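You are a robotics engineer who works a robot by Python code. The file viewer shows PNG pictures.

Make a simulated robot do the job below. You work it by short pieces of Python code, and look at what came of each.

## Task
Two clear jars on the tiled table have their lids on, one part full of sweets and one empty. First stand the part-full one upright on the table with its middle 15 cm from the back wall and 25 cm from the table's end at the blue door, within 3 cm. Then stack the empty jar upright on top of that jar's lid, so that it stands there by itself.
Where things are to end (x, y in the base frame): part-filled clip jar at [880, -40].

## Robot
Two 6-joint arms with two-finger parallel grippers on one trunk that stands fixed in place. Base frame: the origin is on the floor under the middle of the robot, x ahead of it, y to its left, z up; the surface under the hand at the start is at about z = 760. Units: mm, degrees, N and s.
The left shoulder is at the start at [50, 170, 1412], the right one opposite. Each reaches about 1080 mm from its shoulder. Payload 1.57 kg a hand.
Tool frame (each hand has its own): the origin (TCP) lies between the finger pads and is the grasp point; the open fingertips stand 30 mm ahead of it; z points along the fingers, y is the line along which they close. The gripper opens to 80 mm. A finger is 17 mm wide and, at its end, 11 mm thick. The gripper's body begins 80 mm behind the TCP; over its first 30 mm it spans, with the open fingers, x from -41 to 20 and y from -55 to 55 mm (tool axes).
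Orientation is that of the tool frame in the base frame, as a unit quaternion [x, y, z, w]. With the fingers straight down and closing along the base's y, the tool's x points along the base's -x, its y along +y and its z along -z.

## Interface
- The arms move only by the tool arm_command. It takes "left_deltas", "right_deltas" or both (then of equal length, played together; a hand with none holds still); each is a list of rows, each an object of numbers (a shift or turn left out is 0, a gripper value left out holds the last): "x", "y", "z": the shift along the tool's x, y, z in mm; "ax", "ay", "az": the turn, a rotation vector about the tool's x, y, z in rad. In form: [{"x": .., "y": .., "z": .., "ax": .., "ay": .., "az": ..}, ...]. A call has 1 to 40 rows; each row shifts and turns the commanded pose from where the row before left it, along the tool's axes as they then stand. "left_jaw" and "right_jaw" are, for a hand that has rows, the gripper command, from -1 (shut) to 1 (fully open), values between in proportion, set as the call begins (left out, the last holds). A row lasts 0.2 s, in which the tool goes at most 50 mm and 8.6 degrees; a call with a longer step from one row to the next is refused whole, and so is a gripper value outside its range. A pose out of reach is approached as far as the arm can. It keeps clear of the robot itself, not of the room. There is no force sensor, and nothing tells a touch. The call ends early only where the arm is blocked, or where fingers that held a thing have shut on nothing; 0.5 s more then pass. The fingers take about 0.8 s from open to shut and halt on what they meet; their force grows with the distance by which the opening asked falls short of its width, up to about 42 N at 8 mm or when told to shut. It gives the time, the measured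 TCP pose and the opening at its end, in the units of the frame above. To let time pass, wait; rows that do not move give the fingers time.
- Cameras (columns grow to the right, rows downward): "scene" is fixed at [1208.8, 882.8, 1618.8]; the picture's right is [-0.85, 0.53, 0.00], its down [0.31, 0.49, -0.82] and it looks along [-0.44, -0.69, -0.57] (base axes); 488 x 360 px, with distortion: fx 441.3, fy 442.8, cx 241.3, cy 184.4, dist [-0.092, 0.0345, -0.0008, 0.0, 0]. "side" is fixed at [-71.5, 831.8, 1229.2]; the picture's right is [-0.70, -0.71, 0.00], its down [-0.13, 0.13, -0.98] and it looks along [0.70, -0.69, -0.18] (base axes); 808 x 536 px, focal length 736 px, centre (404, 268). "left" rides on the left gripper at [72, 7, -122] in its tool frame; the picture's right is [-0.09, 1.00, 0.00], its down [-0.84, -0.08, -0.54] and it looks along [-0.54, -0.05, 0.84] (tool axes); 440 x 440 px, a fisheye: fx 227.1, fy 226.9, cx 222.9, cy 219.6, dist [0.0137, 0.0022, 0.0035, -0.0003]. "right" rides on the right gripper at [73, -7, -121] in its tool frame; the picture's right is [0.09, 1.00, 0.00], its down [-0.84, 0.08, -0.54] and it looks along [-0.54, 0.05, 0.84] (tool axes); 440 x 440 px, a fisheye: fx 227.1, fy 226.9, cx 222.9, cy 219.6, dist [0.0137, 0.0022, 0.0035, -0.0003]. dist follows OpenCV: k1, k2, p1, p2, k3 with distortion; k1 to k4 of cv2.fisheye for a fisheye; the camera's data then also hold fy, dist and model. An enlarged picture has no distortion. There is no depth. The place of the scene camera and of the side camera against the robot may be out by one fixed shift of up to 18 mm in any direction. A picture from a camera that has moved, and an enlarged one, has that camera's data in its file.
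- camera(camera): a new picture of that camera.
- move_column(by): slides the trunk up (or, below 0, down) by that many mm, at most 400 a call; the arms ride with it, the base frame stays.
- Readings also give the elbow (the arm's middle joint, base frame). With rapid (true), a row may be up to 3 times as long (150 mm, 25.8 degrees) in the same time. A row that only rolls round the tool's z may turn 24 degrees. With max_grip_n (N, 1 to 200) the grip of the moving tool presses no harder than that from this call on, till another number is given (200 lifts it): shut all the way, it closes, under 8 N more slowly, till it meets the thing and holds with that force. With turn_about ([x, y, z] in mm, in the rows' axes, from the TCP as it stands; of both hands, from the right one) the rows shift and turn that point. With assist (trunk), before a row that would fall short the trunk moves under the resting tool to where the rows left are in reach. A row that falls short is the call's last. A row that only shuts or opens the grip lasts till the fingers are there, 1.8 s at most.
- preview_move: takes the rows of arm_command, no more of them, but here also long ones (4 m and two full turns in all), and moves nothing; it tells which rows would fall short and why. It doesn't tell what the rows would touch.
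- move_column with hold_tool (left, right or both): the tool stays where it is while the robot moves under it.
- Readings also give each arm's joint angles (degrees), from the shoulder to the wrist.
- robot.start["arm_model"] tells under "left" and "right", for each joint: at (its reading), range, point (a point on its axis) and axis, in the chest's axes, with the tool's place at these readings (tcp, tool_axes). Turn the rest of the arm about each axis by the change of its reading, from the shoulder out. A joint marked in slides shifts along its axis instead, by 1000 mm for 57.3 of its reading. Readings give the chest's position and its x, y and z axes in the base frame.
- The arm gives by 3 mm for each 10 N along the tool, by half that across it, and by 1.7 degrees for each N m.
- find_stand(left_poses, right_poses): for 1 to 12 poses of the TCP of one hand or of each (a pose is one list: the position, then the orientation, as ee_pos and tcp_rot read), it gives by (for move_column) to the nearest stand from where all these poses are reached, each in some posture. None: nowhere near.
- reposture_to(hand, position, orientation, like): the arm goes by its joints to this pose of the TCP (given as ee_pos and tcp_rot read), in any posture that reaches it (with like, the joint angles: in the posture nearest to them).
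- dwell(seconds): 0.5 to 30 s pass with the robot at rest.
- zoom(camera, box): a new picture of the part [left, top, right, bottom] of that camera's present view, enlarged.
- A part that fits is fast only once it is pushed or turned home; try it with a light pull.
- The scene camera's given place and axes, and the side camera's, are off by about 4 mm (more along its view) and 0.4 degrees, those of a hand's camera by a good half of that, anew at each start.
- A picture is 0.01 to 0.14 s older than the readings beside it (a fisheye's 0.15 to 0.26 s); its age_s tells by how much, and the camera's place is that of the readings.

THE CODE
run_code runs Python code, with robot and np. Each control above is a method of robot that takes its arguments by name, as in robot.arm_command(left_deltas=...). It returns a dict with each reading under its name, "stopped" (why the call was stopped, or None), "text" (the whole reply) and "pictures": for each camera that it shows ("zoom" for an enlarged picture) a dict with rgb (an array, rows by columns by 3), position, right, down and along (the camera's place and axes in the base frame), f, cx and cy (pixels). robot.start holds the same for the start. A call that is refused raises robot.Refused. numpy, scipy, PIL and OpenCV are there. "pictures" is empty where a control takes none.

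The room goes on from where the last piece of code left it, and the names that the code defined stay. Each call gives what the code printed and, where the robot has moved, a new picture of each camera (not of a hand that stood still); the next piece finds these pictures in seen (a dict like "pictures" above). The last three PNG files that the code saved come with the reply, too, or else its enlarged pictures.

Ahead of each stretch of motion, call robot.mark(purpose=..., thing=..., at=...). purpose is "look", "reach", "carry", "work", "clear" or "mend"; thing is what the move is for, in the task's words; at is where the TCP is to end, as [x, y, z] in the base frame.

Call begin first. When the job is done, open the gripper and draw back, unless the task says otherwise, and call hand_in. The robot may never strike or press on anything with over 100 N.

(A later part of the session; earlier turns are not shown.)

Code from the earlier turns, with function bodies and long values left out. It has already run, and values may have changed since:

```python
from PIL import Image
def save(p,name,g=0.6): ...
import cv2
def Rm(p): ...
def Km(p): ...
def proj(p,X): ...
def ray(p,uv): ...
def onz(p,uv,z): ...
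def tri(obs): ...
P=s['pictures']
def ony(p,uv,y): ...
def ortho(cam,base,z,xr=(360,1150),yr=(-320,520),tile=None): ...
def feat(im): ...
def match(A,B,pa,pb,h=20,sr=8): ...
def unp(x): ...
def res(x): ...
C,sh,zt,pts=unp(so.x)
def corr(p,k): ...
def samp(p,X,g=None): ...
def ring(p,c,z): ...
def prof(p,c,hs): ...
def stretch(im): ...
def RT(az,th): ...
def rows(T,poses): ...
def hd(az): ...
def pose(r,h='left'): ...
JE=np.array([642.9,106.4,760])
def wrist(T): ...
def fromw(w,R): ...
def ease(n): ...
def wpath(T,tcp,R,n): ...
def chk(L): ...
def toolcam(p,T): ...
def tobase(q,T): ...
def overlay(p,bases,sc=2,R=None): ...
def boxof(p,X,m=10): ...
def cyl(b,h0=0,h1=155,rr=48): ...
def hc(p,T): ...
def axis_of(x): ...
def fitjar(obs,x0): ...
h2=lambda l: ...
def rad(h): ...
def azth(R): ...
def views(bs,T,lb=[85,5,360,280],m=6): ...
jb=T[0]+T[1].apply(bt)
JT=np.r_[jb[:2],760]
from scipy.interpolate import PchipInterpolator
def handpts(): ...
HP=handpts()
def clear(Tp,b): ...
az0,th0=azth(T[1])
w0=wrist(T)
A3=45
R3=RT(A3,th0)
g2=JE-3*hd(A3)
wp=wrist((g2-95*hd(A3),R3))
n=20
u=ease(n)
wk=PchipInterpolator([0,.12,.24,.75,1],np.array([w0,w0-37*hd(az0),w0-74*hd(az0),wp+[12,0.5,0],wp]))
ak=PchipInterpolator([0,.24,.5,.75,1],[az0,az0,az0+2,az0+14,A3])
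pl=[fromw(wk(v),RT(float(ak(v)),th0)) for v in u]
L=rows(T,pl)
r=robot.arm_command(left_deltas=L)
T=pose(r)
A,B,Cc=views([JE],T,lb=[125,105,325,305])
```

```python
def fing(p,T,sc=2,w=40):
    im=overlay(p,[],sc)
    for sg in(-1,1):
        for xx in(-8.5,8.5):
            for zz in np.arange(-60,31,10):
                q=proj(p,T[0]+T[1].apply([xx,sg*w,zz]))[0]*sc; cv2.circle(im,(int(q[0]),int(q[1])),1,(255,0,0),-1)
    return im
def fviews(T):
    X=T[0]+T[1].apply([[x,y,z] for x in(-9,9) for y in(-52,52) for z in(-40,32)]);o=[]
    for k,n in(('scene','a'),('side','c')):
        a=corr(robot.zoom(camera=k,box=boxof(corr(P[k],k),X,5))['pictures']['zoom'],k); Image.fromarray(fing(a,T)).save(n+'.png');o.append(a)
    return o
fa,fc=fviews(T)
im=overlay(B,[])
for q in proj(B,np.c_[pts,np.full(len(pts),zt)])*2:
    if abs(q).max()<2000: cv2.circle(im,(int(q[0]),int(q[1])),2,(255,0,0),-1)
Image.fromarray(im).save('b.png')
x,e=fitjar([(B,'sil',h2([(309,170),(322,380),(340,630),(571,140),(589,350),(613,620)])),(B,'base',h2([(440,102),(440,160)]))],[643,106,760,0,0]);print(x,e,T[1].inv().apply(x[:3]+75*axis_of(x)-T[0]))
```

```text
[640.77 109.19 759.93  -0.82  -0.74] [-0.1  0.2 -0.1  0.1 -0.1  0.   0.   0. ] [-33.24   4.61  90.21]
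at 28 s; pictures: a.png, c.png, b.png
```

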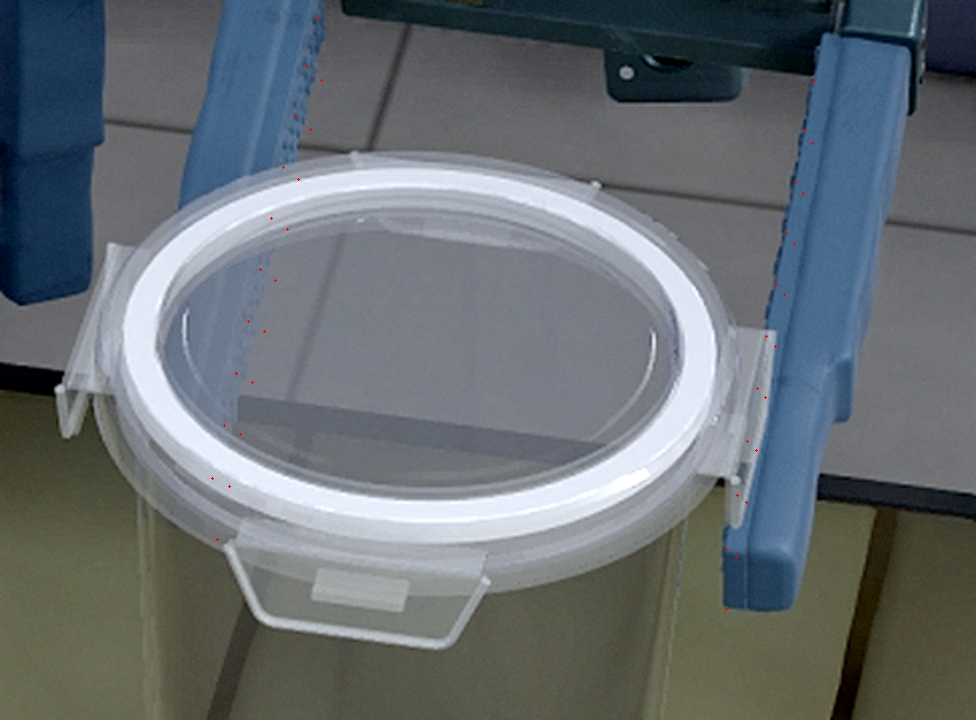

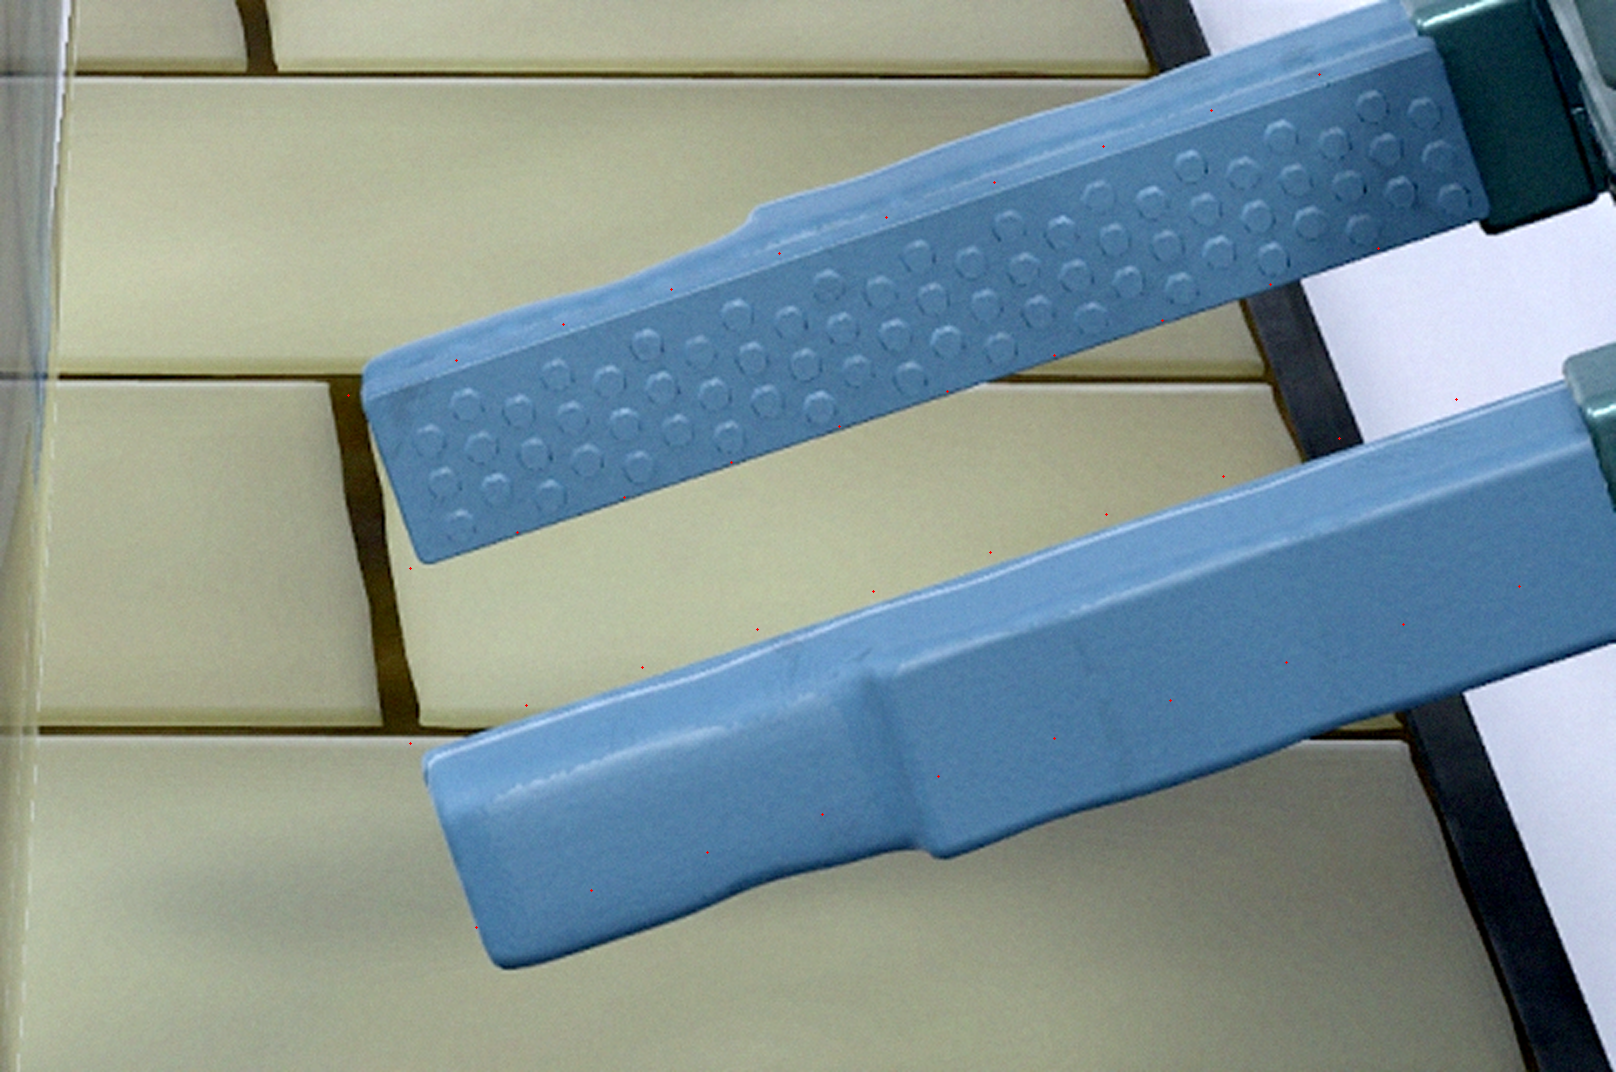

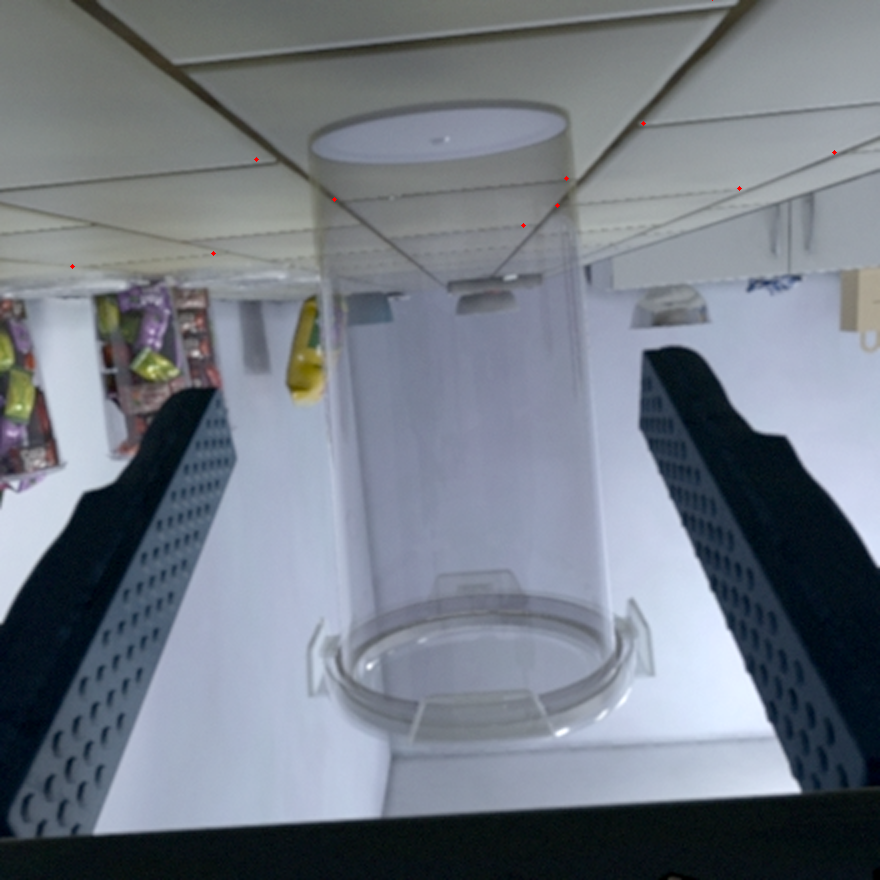

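```python
z=hc(robot.zoom(camera='left',box=[150,105,300,255])['pictures']['zoom'],T)
im=fing(z,T,3)
for i,j in((7,0),):
    pass
def line(i,j,t0,t1):
    a,b=pts[i],pts[j]; d=(b-a)/np.linalg.norm(b-a); print(np.degrees(np.arctan2(d[1],d[0])))
    return np.c_[a+np.arange(t0,t1,20)[:,None]*d,np.full(len(np.arange(t0,t1,20)),zt)]
for X in(line(0,11,40,1200),line(6,9,-100,1200),line(7,17,0,1200),line(1,4,0,1200)):
    for q in proj(z,X)*3:
        if abs(q).max()<3000: cv2.circle(im,(int(q[0]),int(q[1])),2,(255,255,0),-1)
Image.fromarray(im).save('b.png')
print(proj(z,T[0]+T[1].apply([[8.5,-40,30],[8.5,40,30],[-8.5,-40,30],[-8.5,40,30]]))*3,z['f']*3)
zB=z
```

```text
45.045673722124164
50.061085981485824
45.37643257807811
45.07665205612474
[[ 211.81  753.89]
 [1072.88  679.58]
 [ 250.3   911.84]
 [1065.87  845.41]] 1761.3000000000002
at 28 s; pictures: b.png
```

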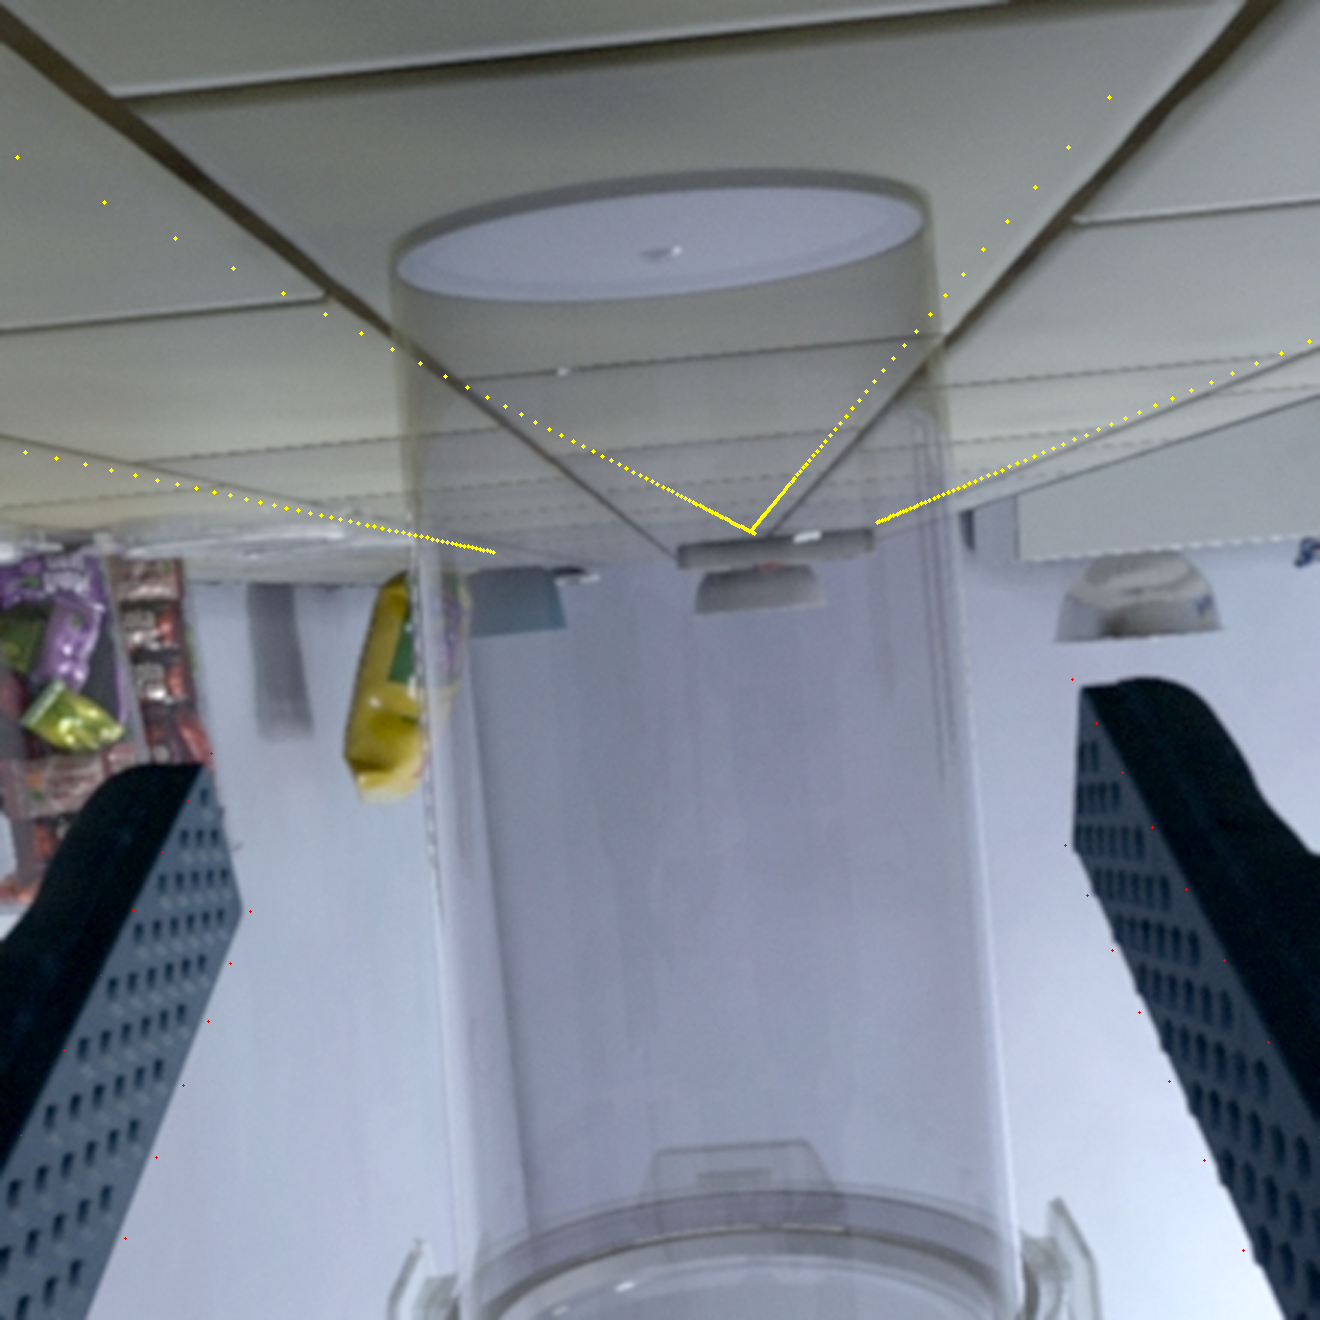

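```python
d=ray(zB,np.array([717.6,587.7])/3);print(np.degrees(np.arctan2(d[1],d[0])),np.degrees(np.arcsin(d[2])))
for i,j in((0,11),(0,5),(7,17),(1,4),(8,14),(14,18),(13,19),(2,10),(12,15)):
    d=pts[j]-pts[i];print(i,j,round(np.degrees(np.arctan2(d[1],d[0])),2))
# finger pose from the scene picture
for uv,zz in(((724,543),30),((815,80),-60)):
    Pm=T[0]+T[1].apply([-8.5,40,zz]); X=onz(fa,np.array(uv)/2,Pm[2]); print(T[1].inv().apply(X-T[0]))
Pm=T[0]+T[1].apply([8.5,-40,-60]); print(T[1].inv().apply(onz(fa,np.array((313,80))/2,Pm[2])-T[0]))
```

```text
45.77149108519547 -0.26797491927320594
0 11 45.05
0 5 45.45
7 17 45.38
1 4 45.08
8 14 44.46
14 18 45.7
13 19 45.27
2 10 44.68
12 15 45.4
[-8.03 39.31 28.67]
[ -8.5   40.12 -60.01]
[  8.42 -41.3  -59.75]
at 28 s; pictures: none, as the robot has not moved
```

```python
print(zB['age_s'],fa['age_s'])
r=robot.dwell(seconds=0.5);print(r['text'])
T=pose(r);print(azth(T[1]),T[1].inv().apply(g2-T[0]))
B=hc(robot.zoom(camera='left',box=[125,105,325,305])['pictures']['zoom'],T)
Image.fromarray(overlay(B,[JE])).save('b.png')
fa,fc=fviews(T)
```

```text
0.22 0.109
clock: 29.0
left_ee_pos: [575.3, 36.7, 833.5]
left_tcp_rot: [-0.315, 0.753, 0.222, 0.533]
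left_grip_width: 79.9
left_joint angles: [-36.6, 0.0, 1.6, 2.5, -70.4, -82.2, 87.4]
left_elbow: [350.7, -50.5, 909.7]
right_ee_pos: [477.7, -273.2, 686.4]
right_tcp_rot: [0.111, 0.994, -0.002, -0.001]
right_grip_width: 79.9
right_joint angles: [13.4, 0.0, 1.2, 1.1, -0.1, -90.1, -0.6]
right_elbow: [381.8, -249.4, 906.0]
trunk travel left (down, up): [-412.0, 558.0]
chest position: [1.5, -1.2, 906.2]
chest axes: [[1.0, 0.0, -0.0008], [0.0, 1.0, 0.0005], [0.0008, -0.0005, 1.0]]
(np.float64(45.31309139355093), np.float64(19.450470519240092)) [-31.14   0.92  88.79]
at 29 s; pictures: scene, side, b.png, a.png, c.png
```

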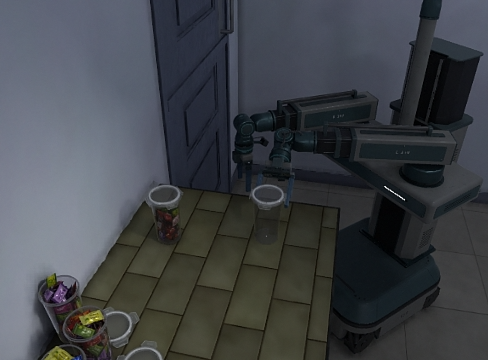

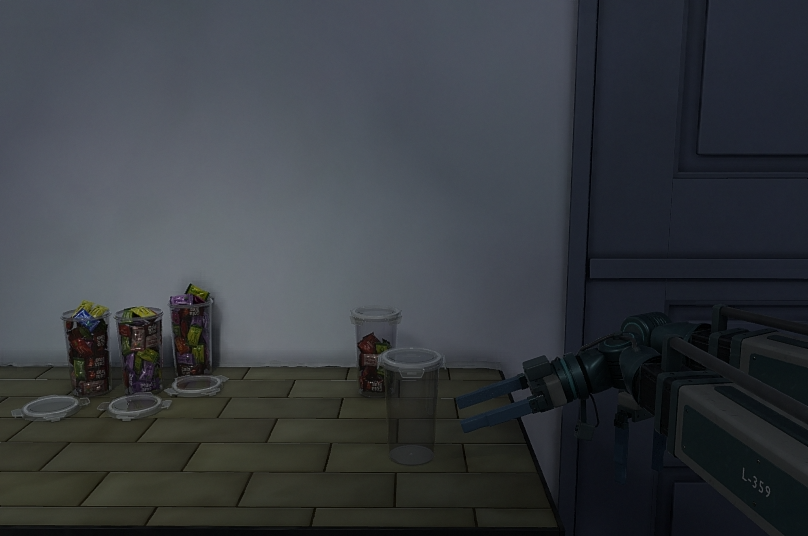

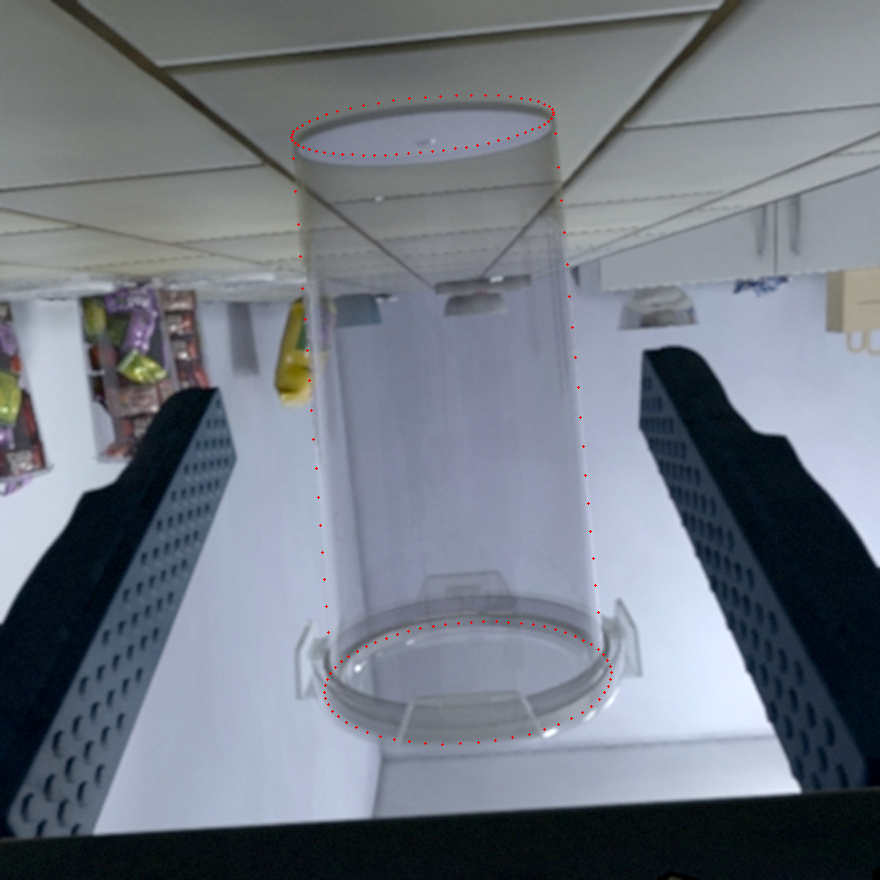

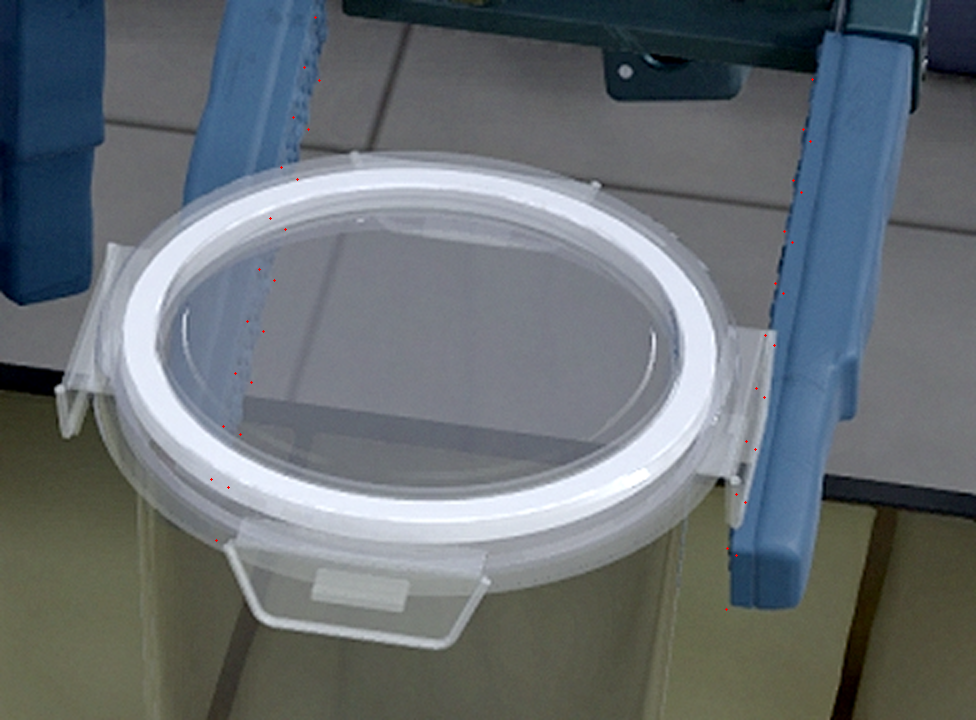

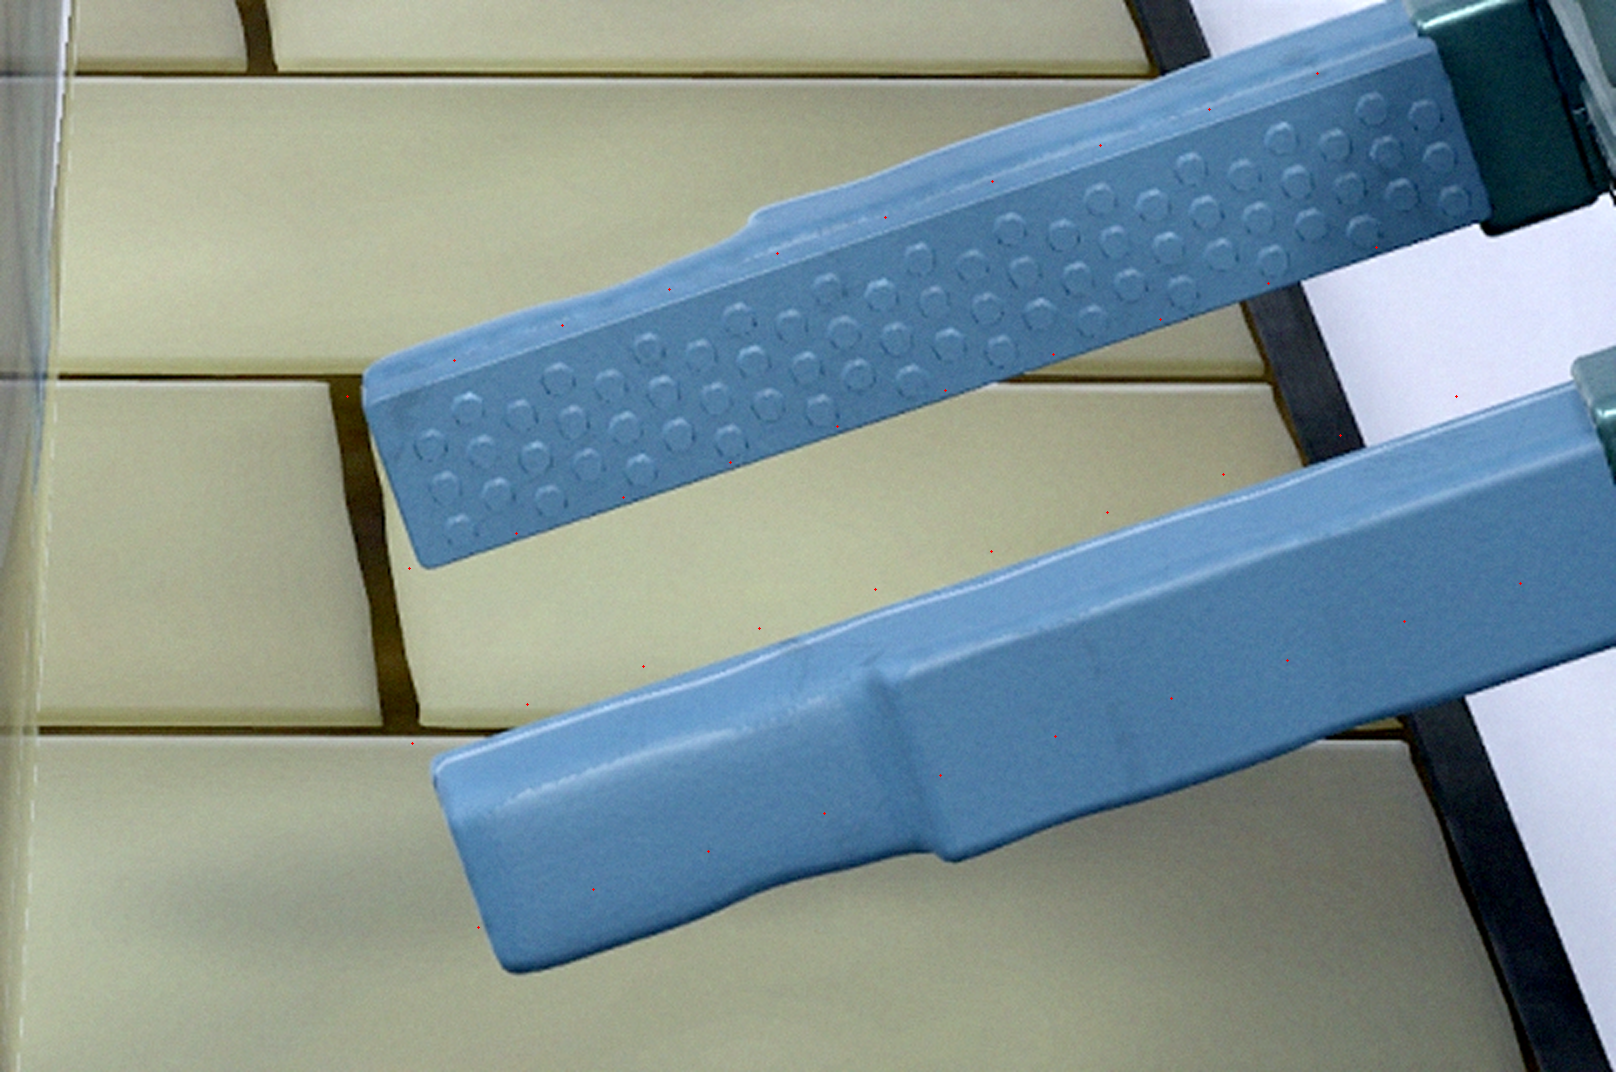

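```python
az0,th0=azth(T[1])
w0=wrist(T); w1=wrist((g2,T[1])); w1[2]=w0[2]; d=w1-w0; al=hd(az0)*(d@hd(az0)); lat=(d-al)*0.8
pl=[fromw(w0+al*u+lat*min(1,u*3),T[1]) for u in ease(10)]
L=rows(T,pl)+[{}]
r=robot.arm_command(left_deltas=L);print(r['text'])
T=pose(r);print(T[1].inv().apply(g2-T[0]))
A,B,Cc=views([JE],T,lb=[105,70,345,310])
```

```text
clock: 31.2
left_ee_pos: [640.3, 103.5, 833.1]
left_tcp_rot: [-0.313, 0.752, 0.222, 0.535]
left_grip_width: 79.9
left_joint angles: [-25.7, 0.0, 2.2, 3.1, -69.8, -72.0, 83.6]
left_elbow: [405.4, 2.0, 907.6]
right_ee_pos: [477.8, -273.2, 686.4]
right_tcp_rot: [0.111, 0.994, -0.002, -0.001]
right_grip_width: 79.9
right_joint angles: [13.4, 0.0, 1.2, 1.1, -0.1, -90.1, -0.6]
right_elbow: [381.8, -249.4, 906.0]
left joints allow a turn about the tool's z of: [250.0, -80.0]
trunk travel left (down, up): [-412.0, 558.0]
chest position: [1.5, -1.1, 906.2]
chest axes: [[1.0, 0.0, -0.0009], [0.0, 1.0, 0.0004], [0.0009, -0.0004, 1.0]]
[-0.48  0.21  0.77]
at 31 s; pictures: scene, left, side, a.png, b.png, c.png
```

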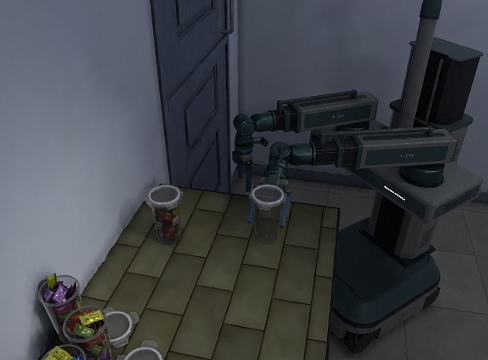

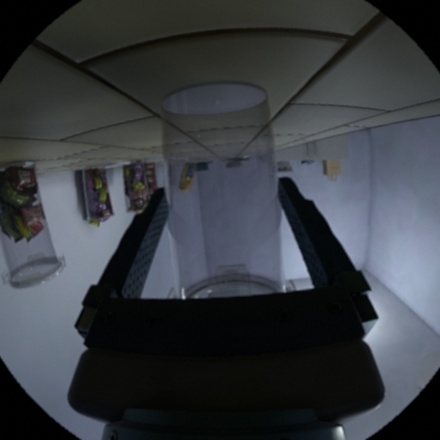

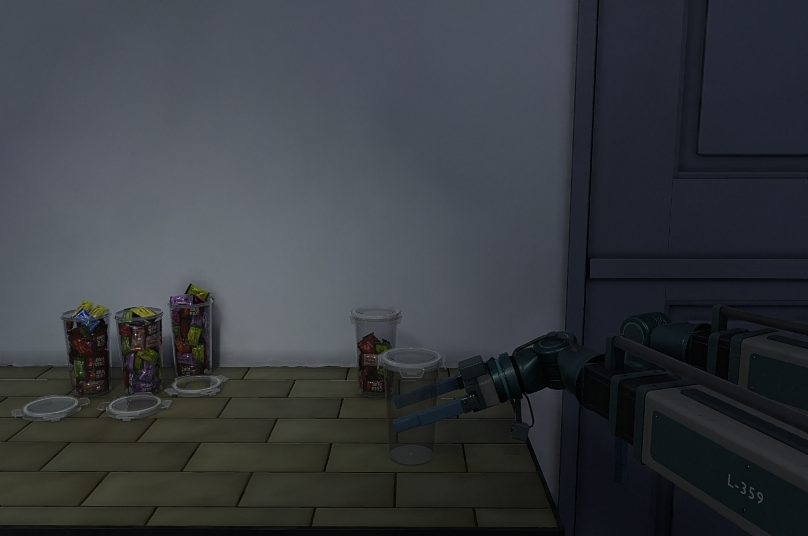

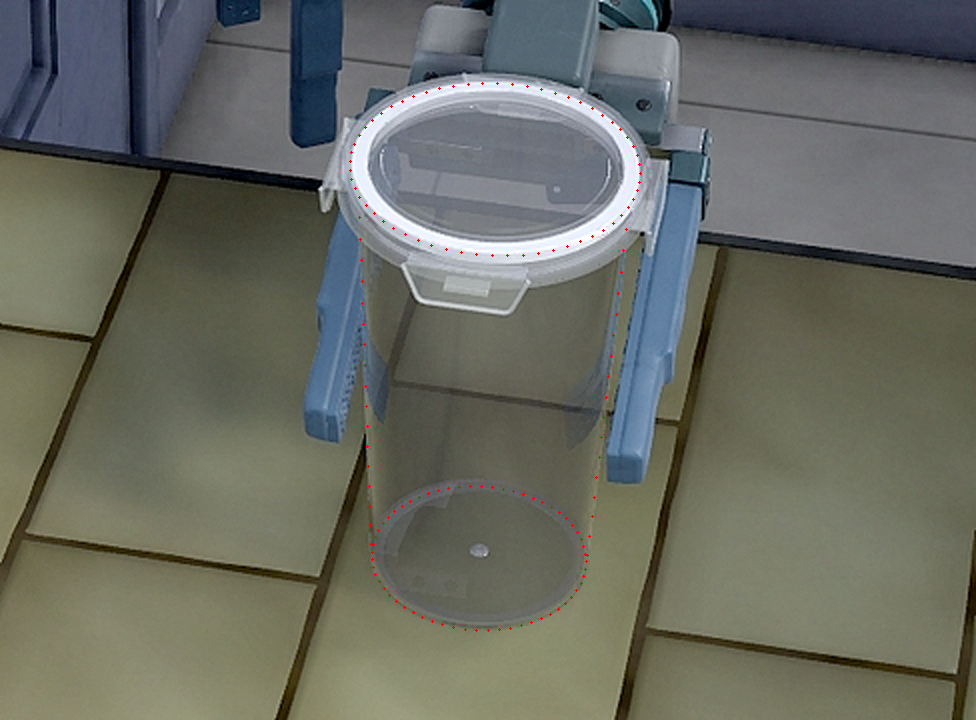

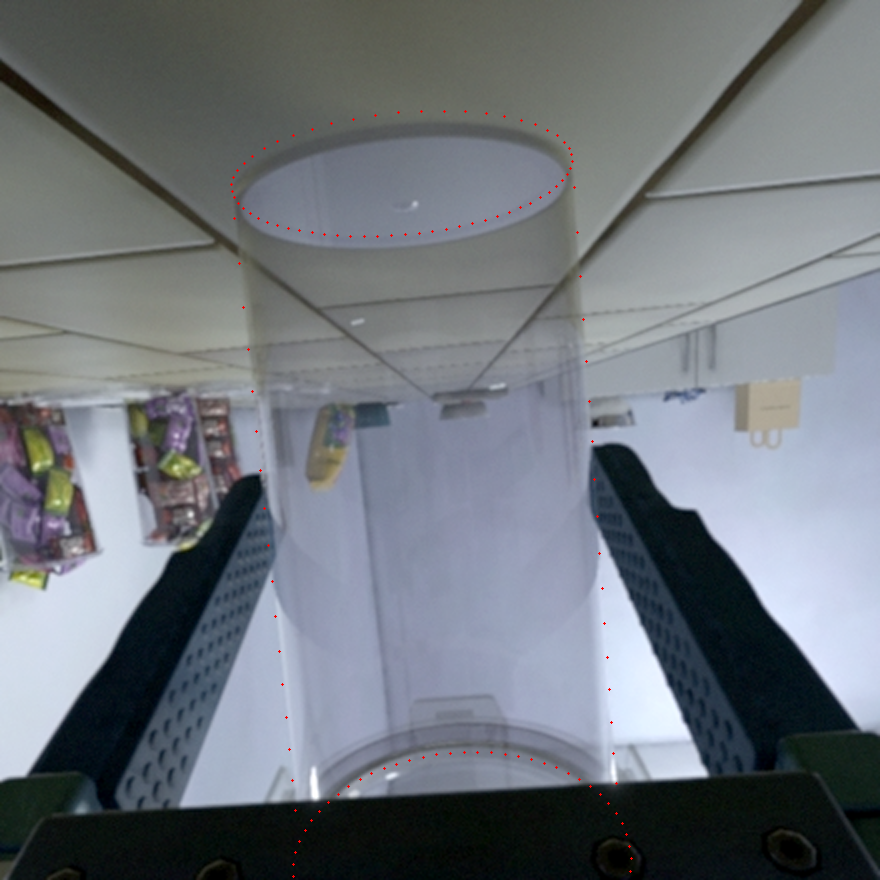

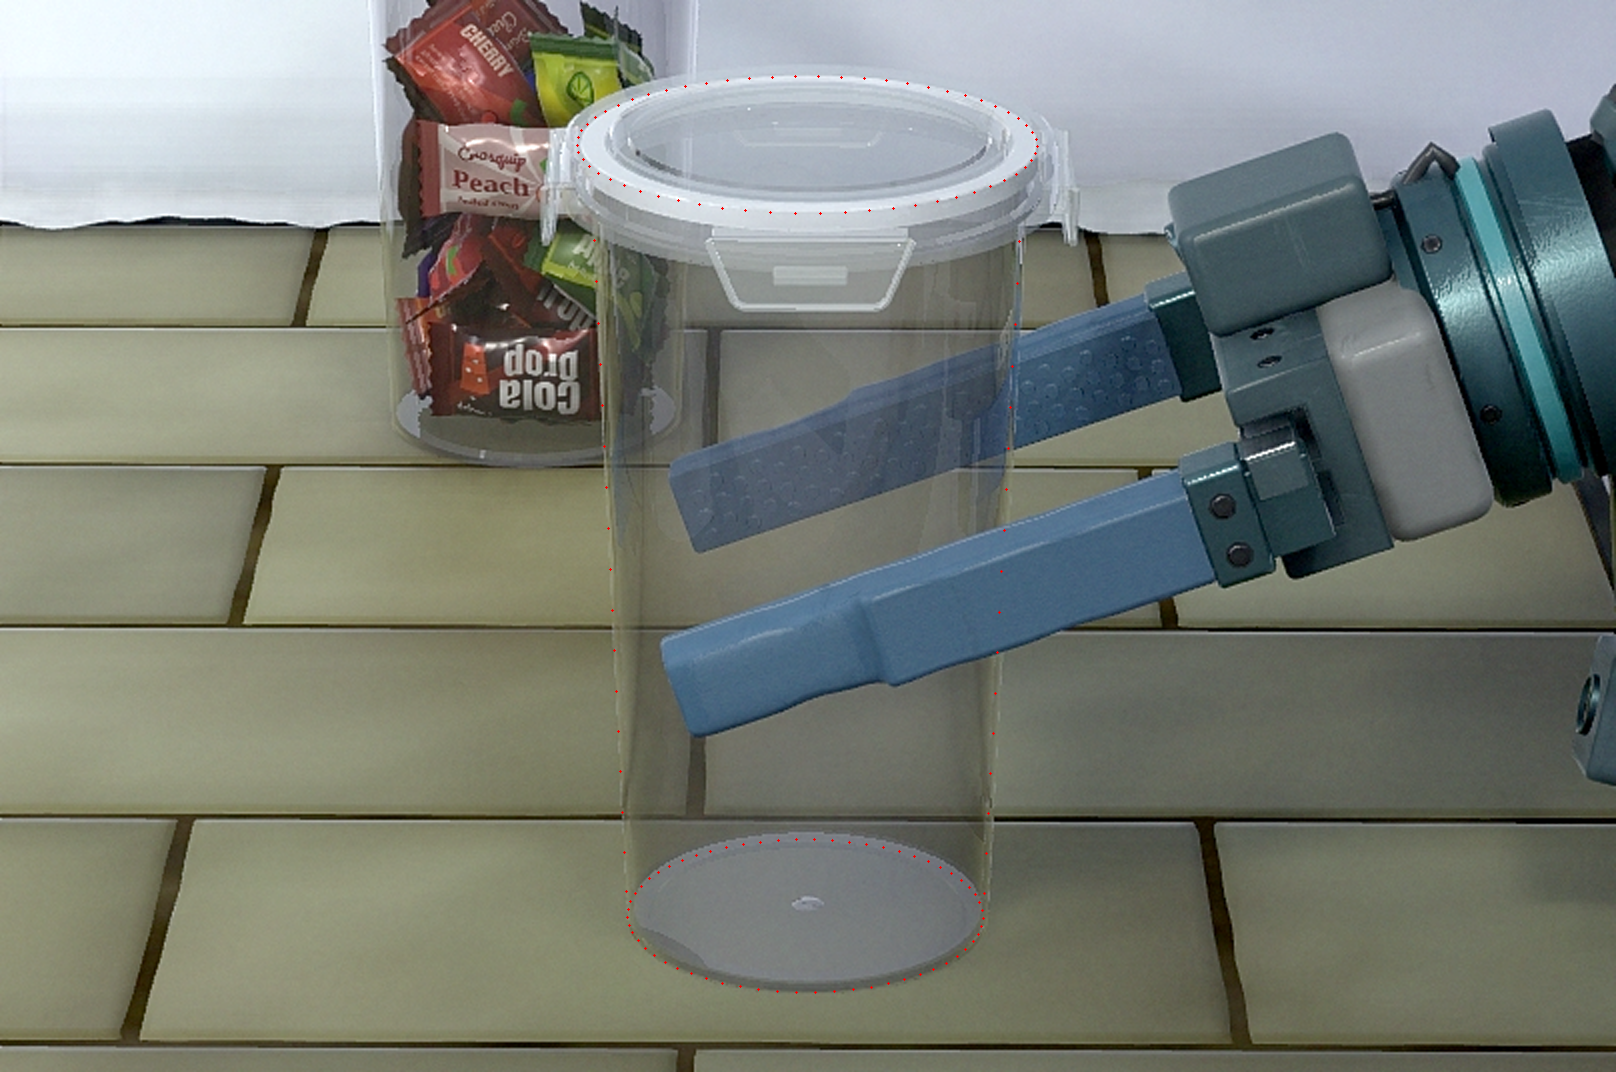

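```python
r=robot.arm_command(left_deltas=[{}],left_jaw=-1);print(r['text'])
T=pose(r);Tg2=T
A,B,Cc=views([JE],T,lb=[105,70,345,310])
```

```text
clock: 32.3
left_ee_pos: [640.6, 103.4, 832.9]
left_tcp_rot: [-0.313, 0.753, 0.222, 0.534]
left_grip_width: 75.1
left_joint angles: [-25.7, 0.0, 2.2, 3.1, -69.7, -72.0, 83.5]
left_elbow: [405.4, 2.0, 907.6]
right_ee_pos: [477.7, -273.2, 686.4]
right_tcp_rot: [0.111, 0.994, -0.002, -0.001]
right_grip_width: 79.9
right_joint angles: [13.4, 0.0, 1.2, 1.1, -0.1, -90.1, -0.6]
right_elbow: [381.8, -249.4, 906.0]
left joints allow a turn about the tool's z of: [250.0, -80.0]
trunk travel left (down, up): [-412.0, 558.0]
chest position: [1.5, -1.1, 906.3]
chest axes: [[1.0, 0.0, -0.0009], [0.0, 1.0, 0.0005], [0.0009, -0.0005, 1.0]]
at 32 s; pictures: scene, left, side, a.png, b.png, c.png
```

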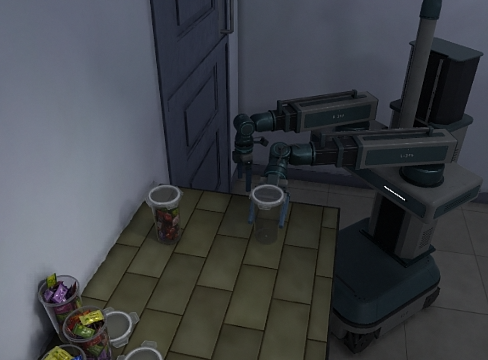

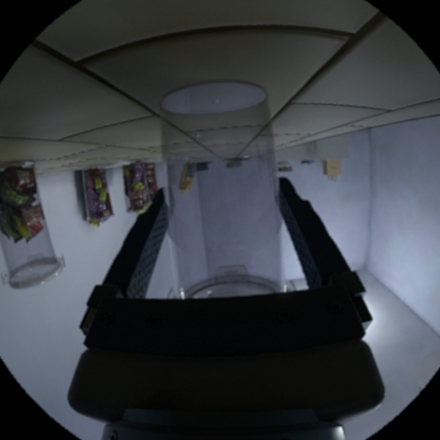

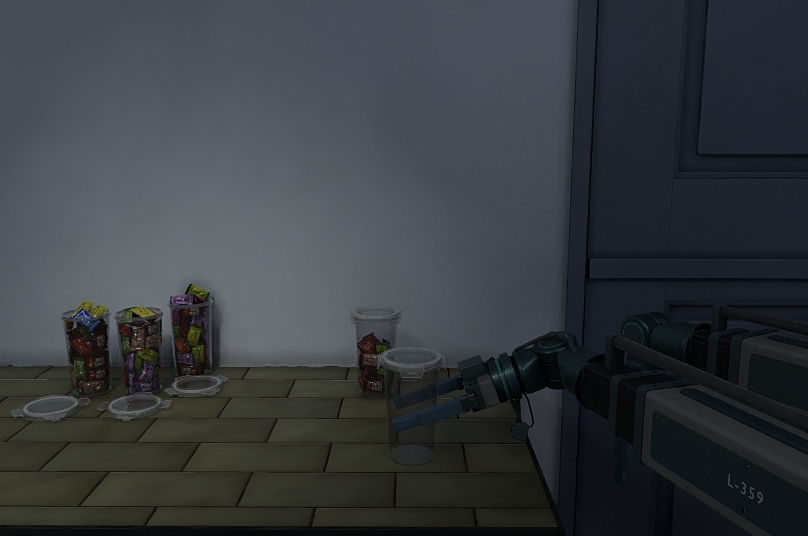

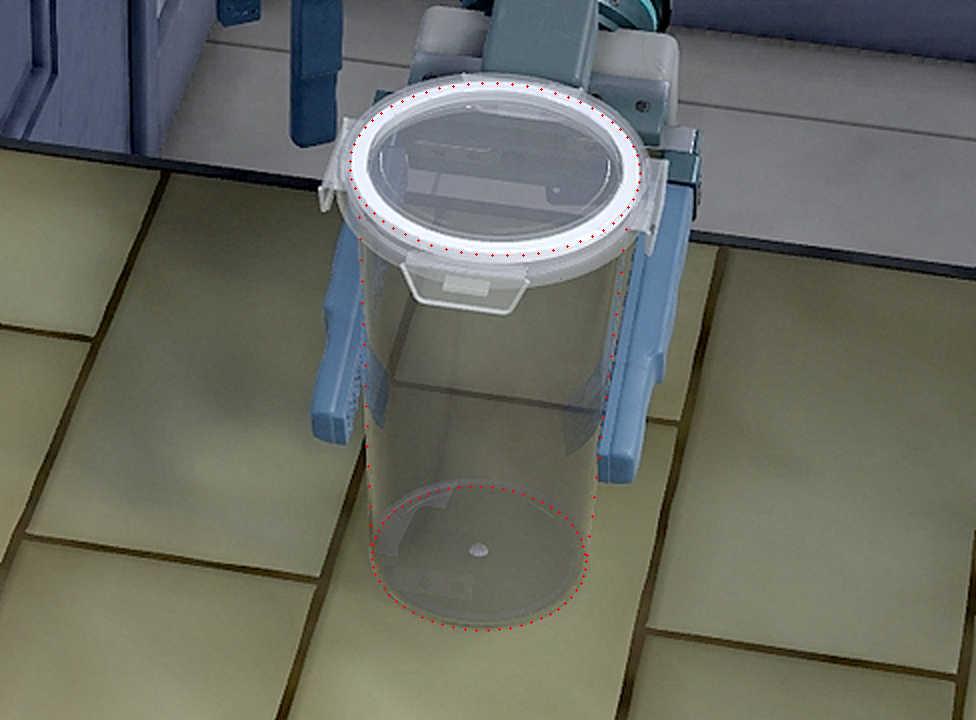

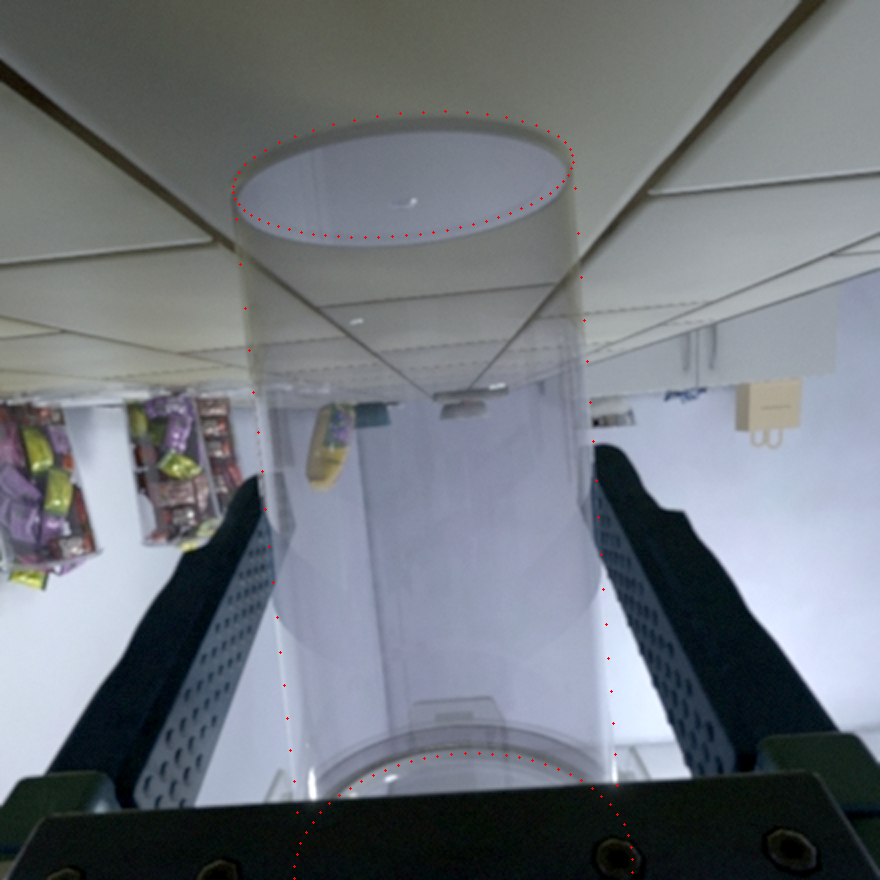

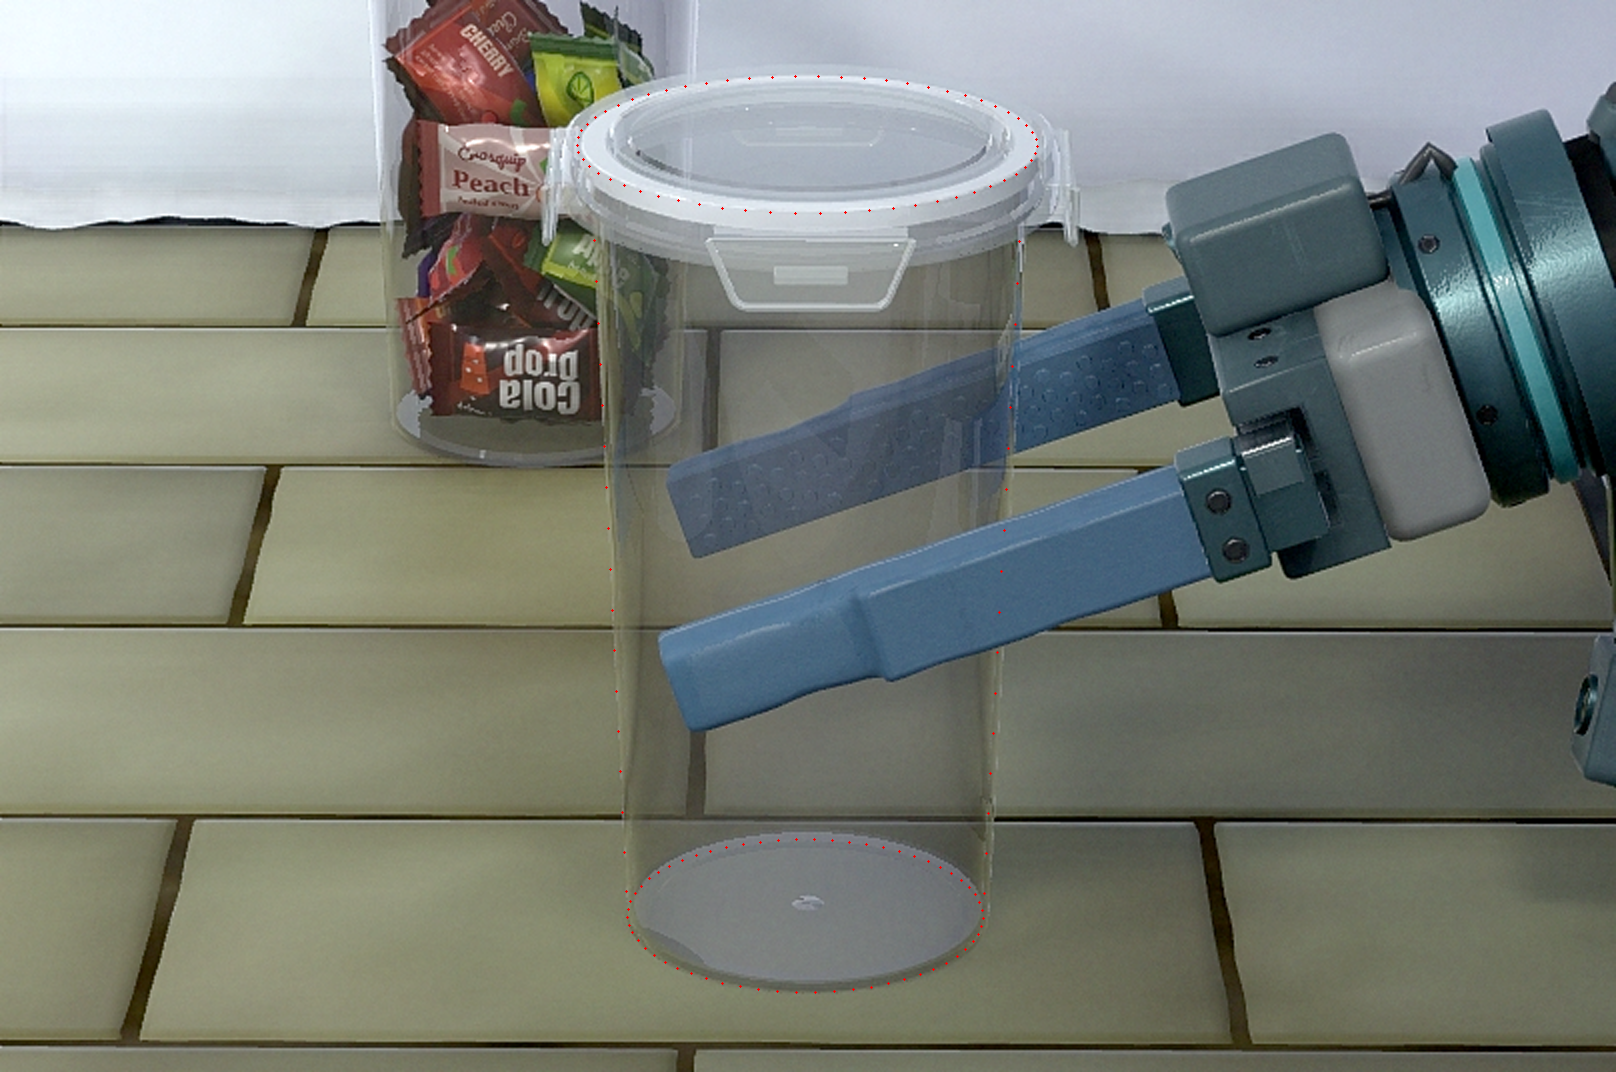

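```python
r=robot.arm_command(left_deltas=[{}],left_jaw=-1,max_grip_n=200);print(r['left_grip_width'],r['clock'])
Tg2=pose(r); bt=Tg2[1].inv().apply(JE-Tg2[0]); nt=Tg2[1].inv().apply([0,0,1])
robot.mark(purpose='carry',thing='empty jar',at=[float(v) for v in JT+[0,0,150]-RT(40,19.3).apply(bt)])
r=robot.move_column(by=172);print(r['text'])
T=pose(r); jb=T[0]+T[1].apply(bt);print(jb)
A,B,Cc=views([jb],T,lb=[105,70,345,310])
```

```text
75.1 32.6
clock: 35.0
left_ee_pos: [642.1, 102.5, 1004.5]
left_tcp_rot: [-0.314, 0.752, 0.223, 0.535]
left_grip_width: 75.1
left_joint angles: [-25.7, 0.0, 2.2, 3.1, -69.9, -72.0, 83.7]
left_elbow: [401.3, -0.2, 1077.3]
right_ee_pos: [478.7, -272.6, 856.9]
right_tcp_rot: [0.111, 0.994, -0.002, -0.001]
right_grip_width: 79.9
right_joint angles: [13.3, 0.0, 1.2, 1.1, -0.2, -90.1, -0.5]
right_elbow: [383.9, -248.0, 1077.2]
trunk travel left (down, up): [-584.0, 386.0]
chest position: [0.6, 0.0, 1077.7]
chest axes: [[1.0, 0.0, -0.001], [0.0, 1.0, 0.0004], [0.001, -0.0004, 1.0]]
[644.57 105.62 931.61]
at 35 s; pictures: scene, right, left, side, a.png, b.png, c.png
```

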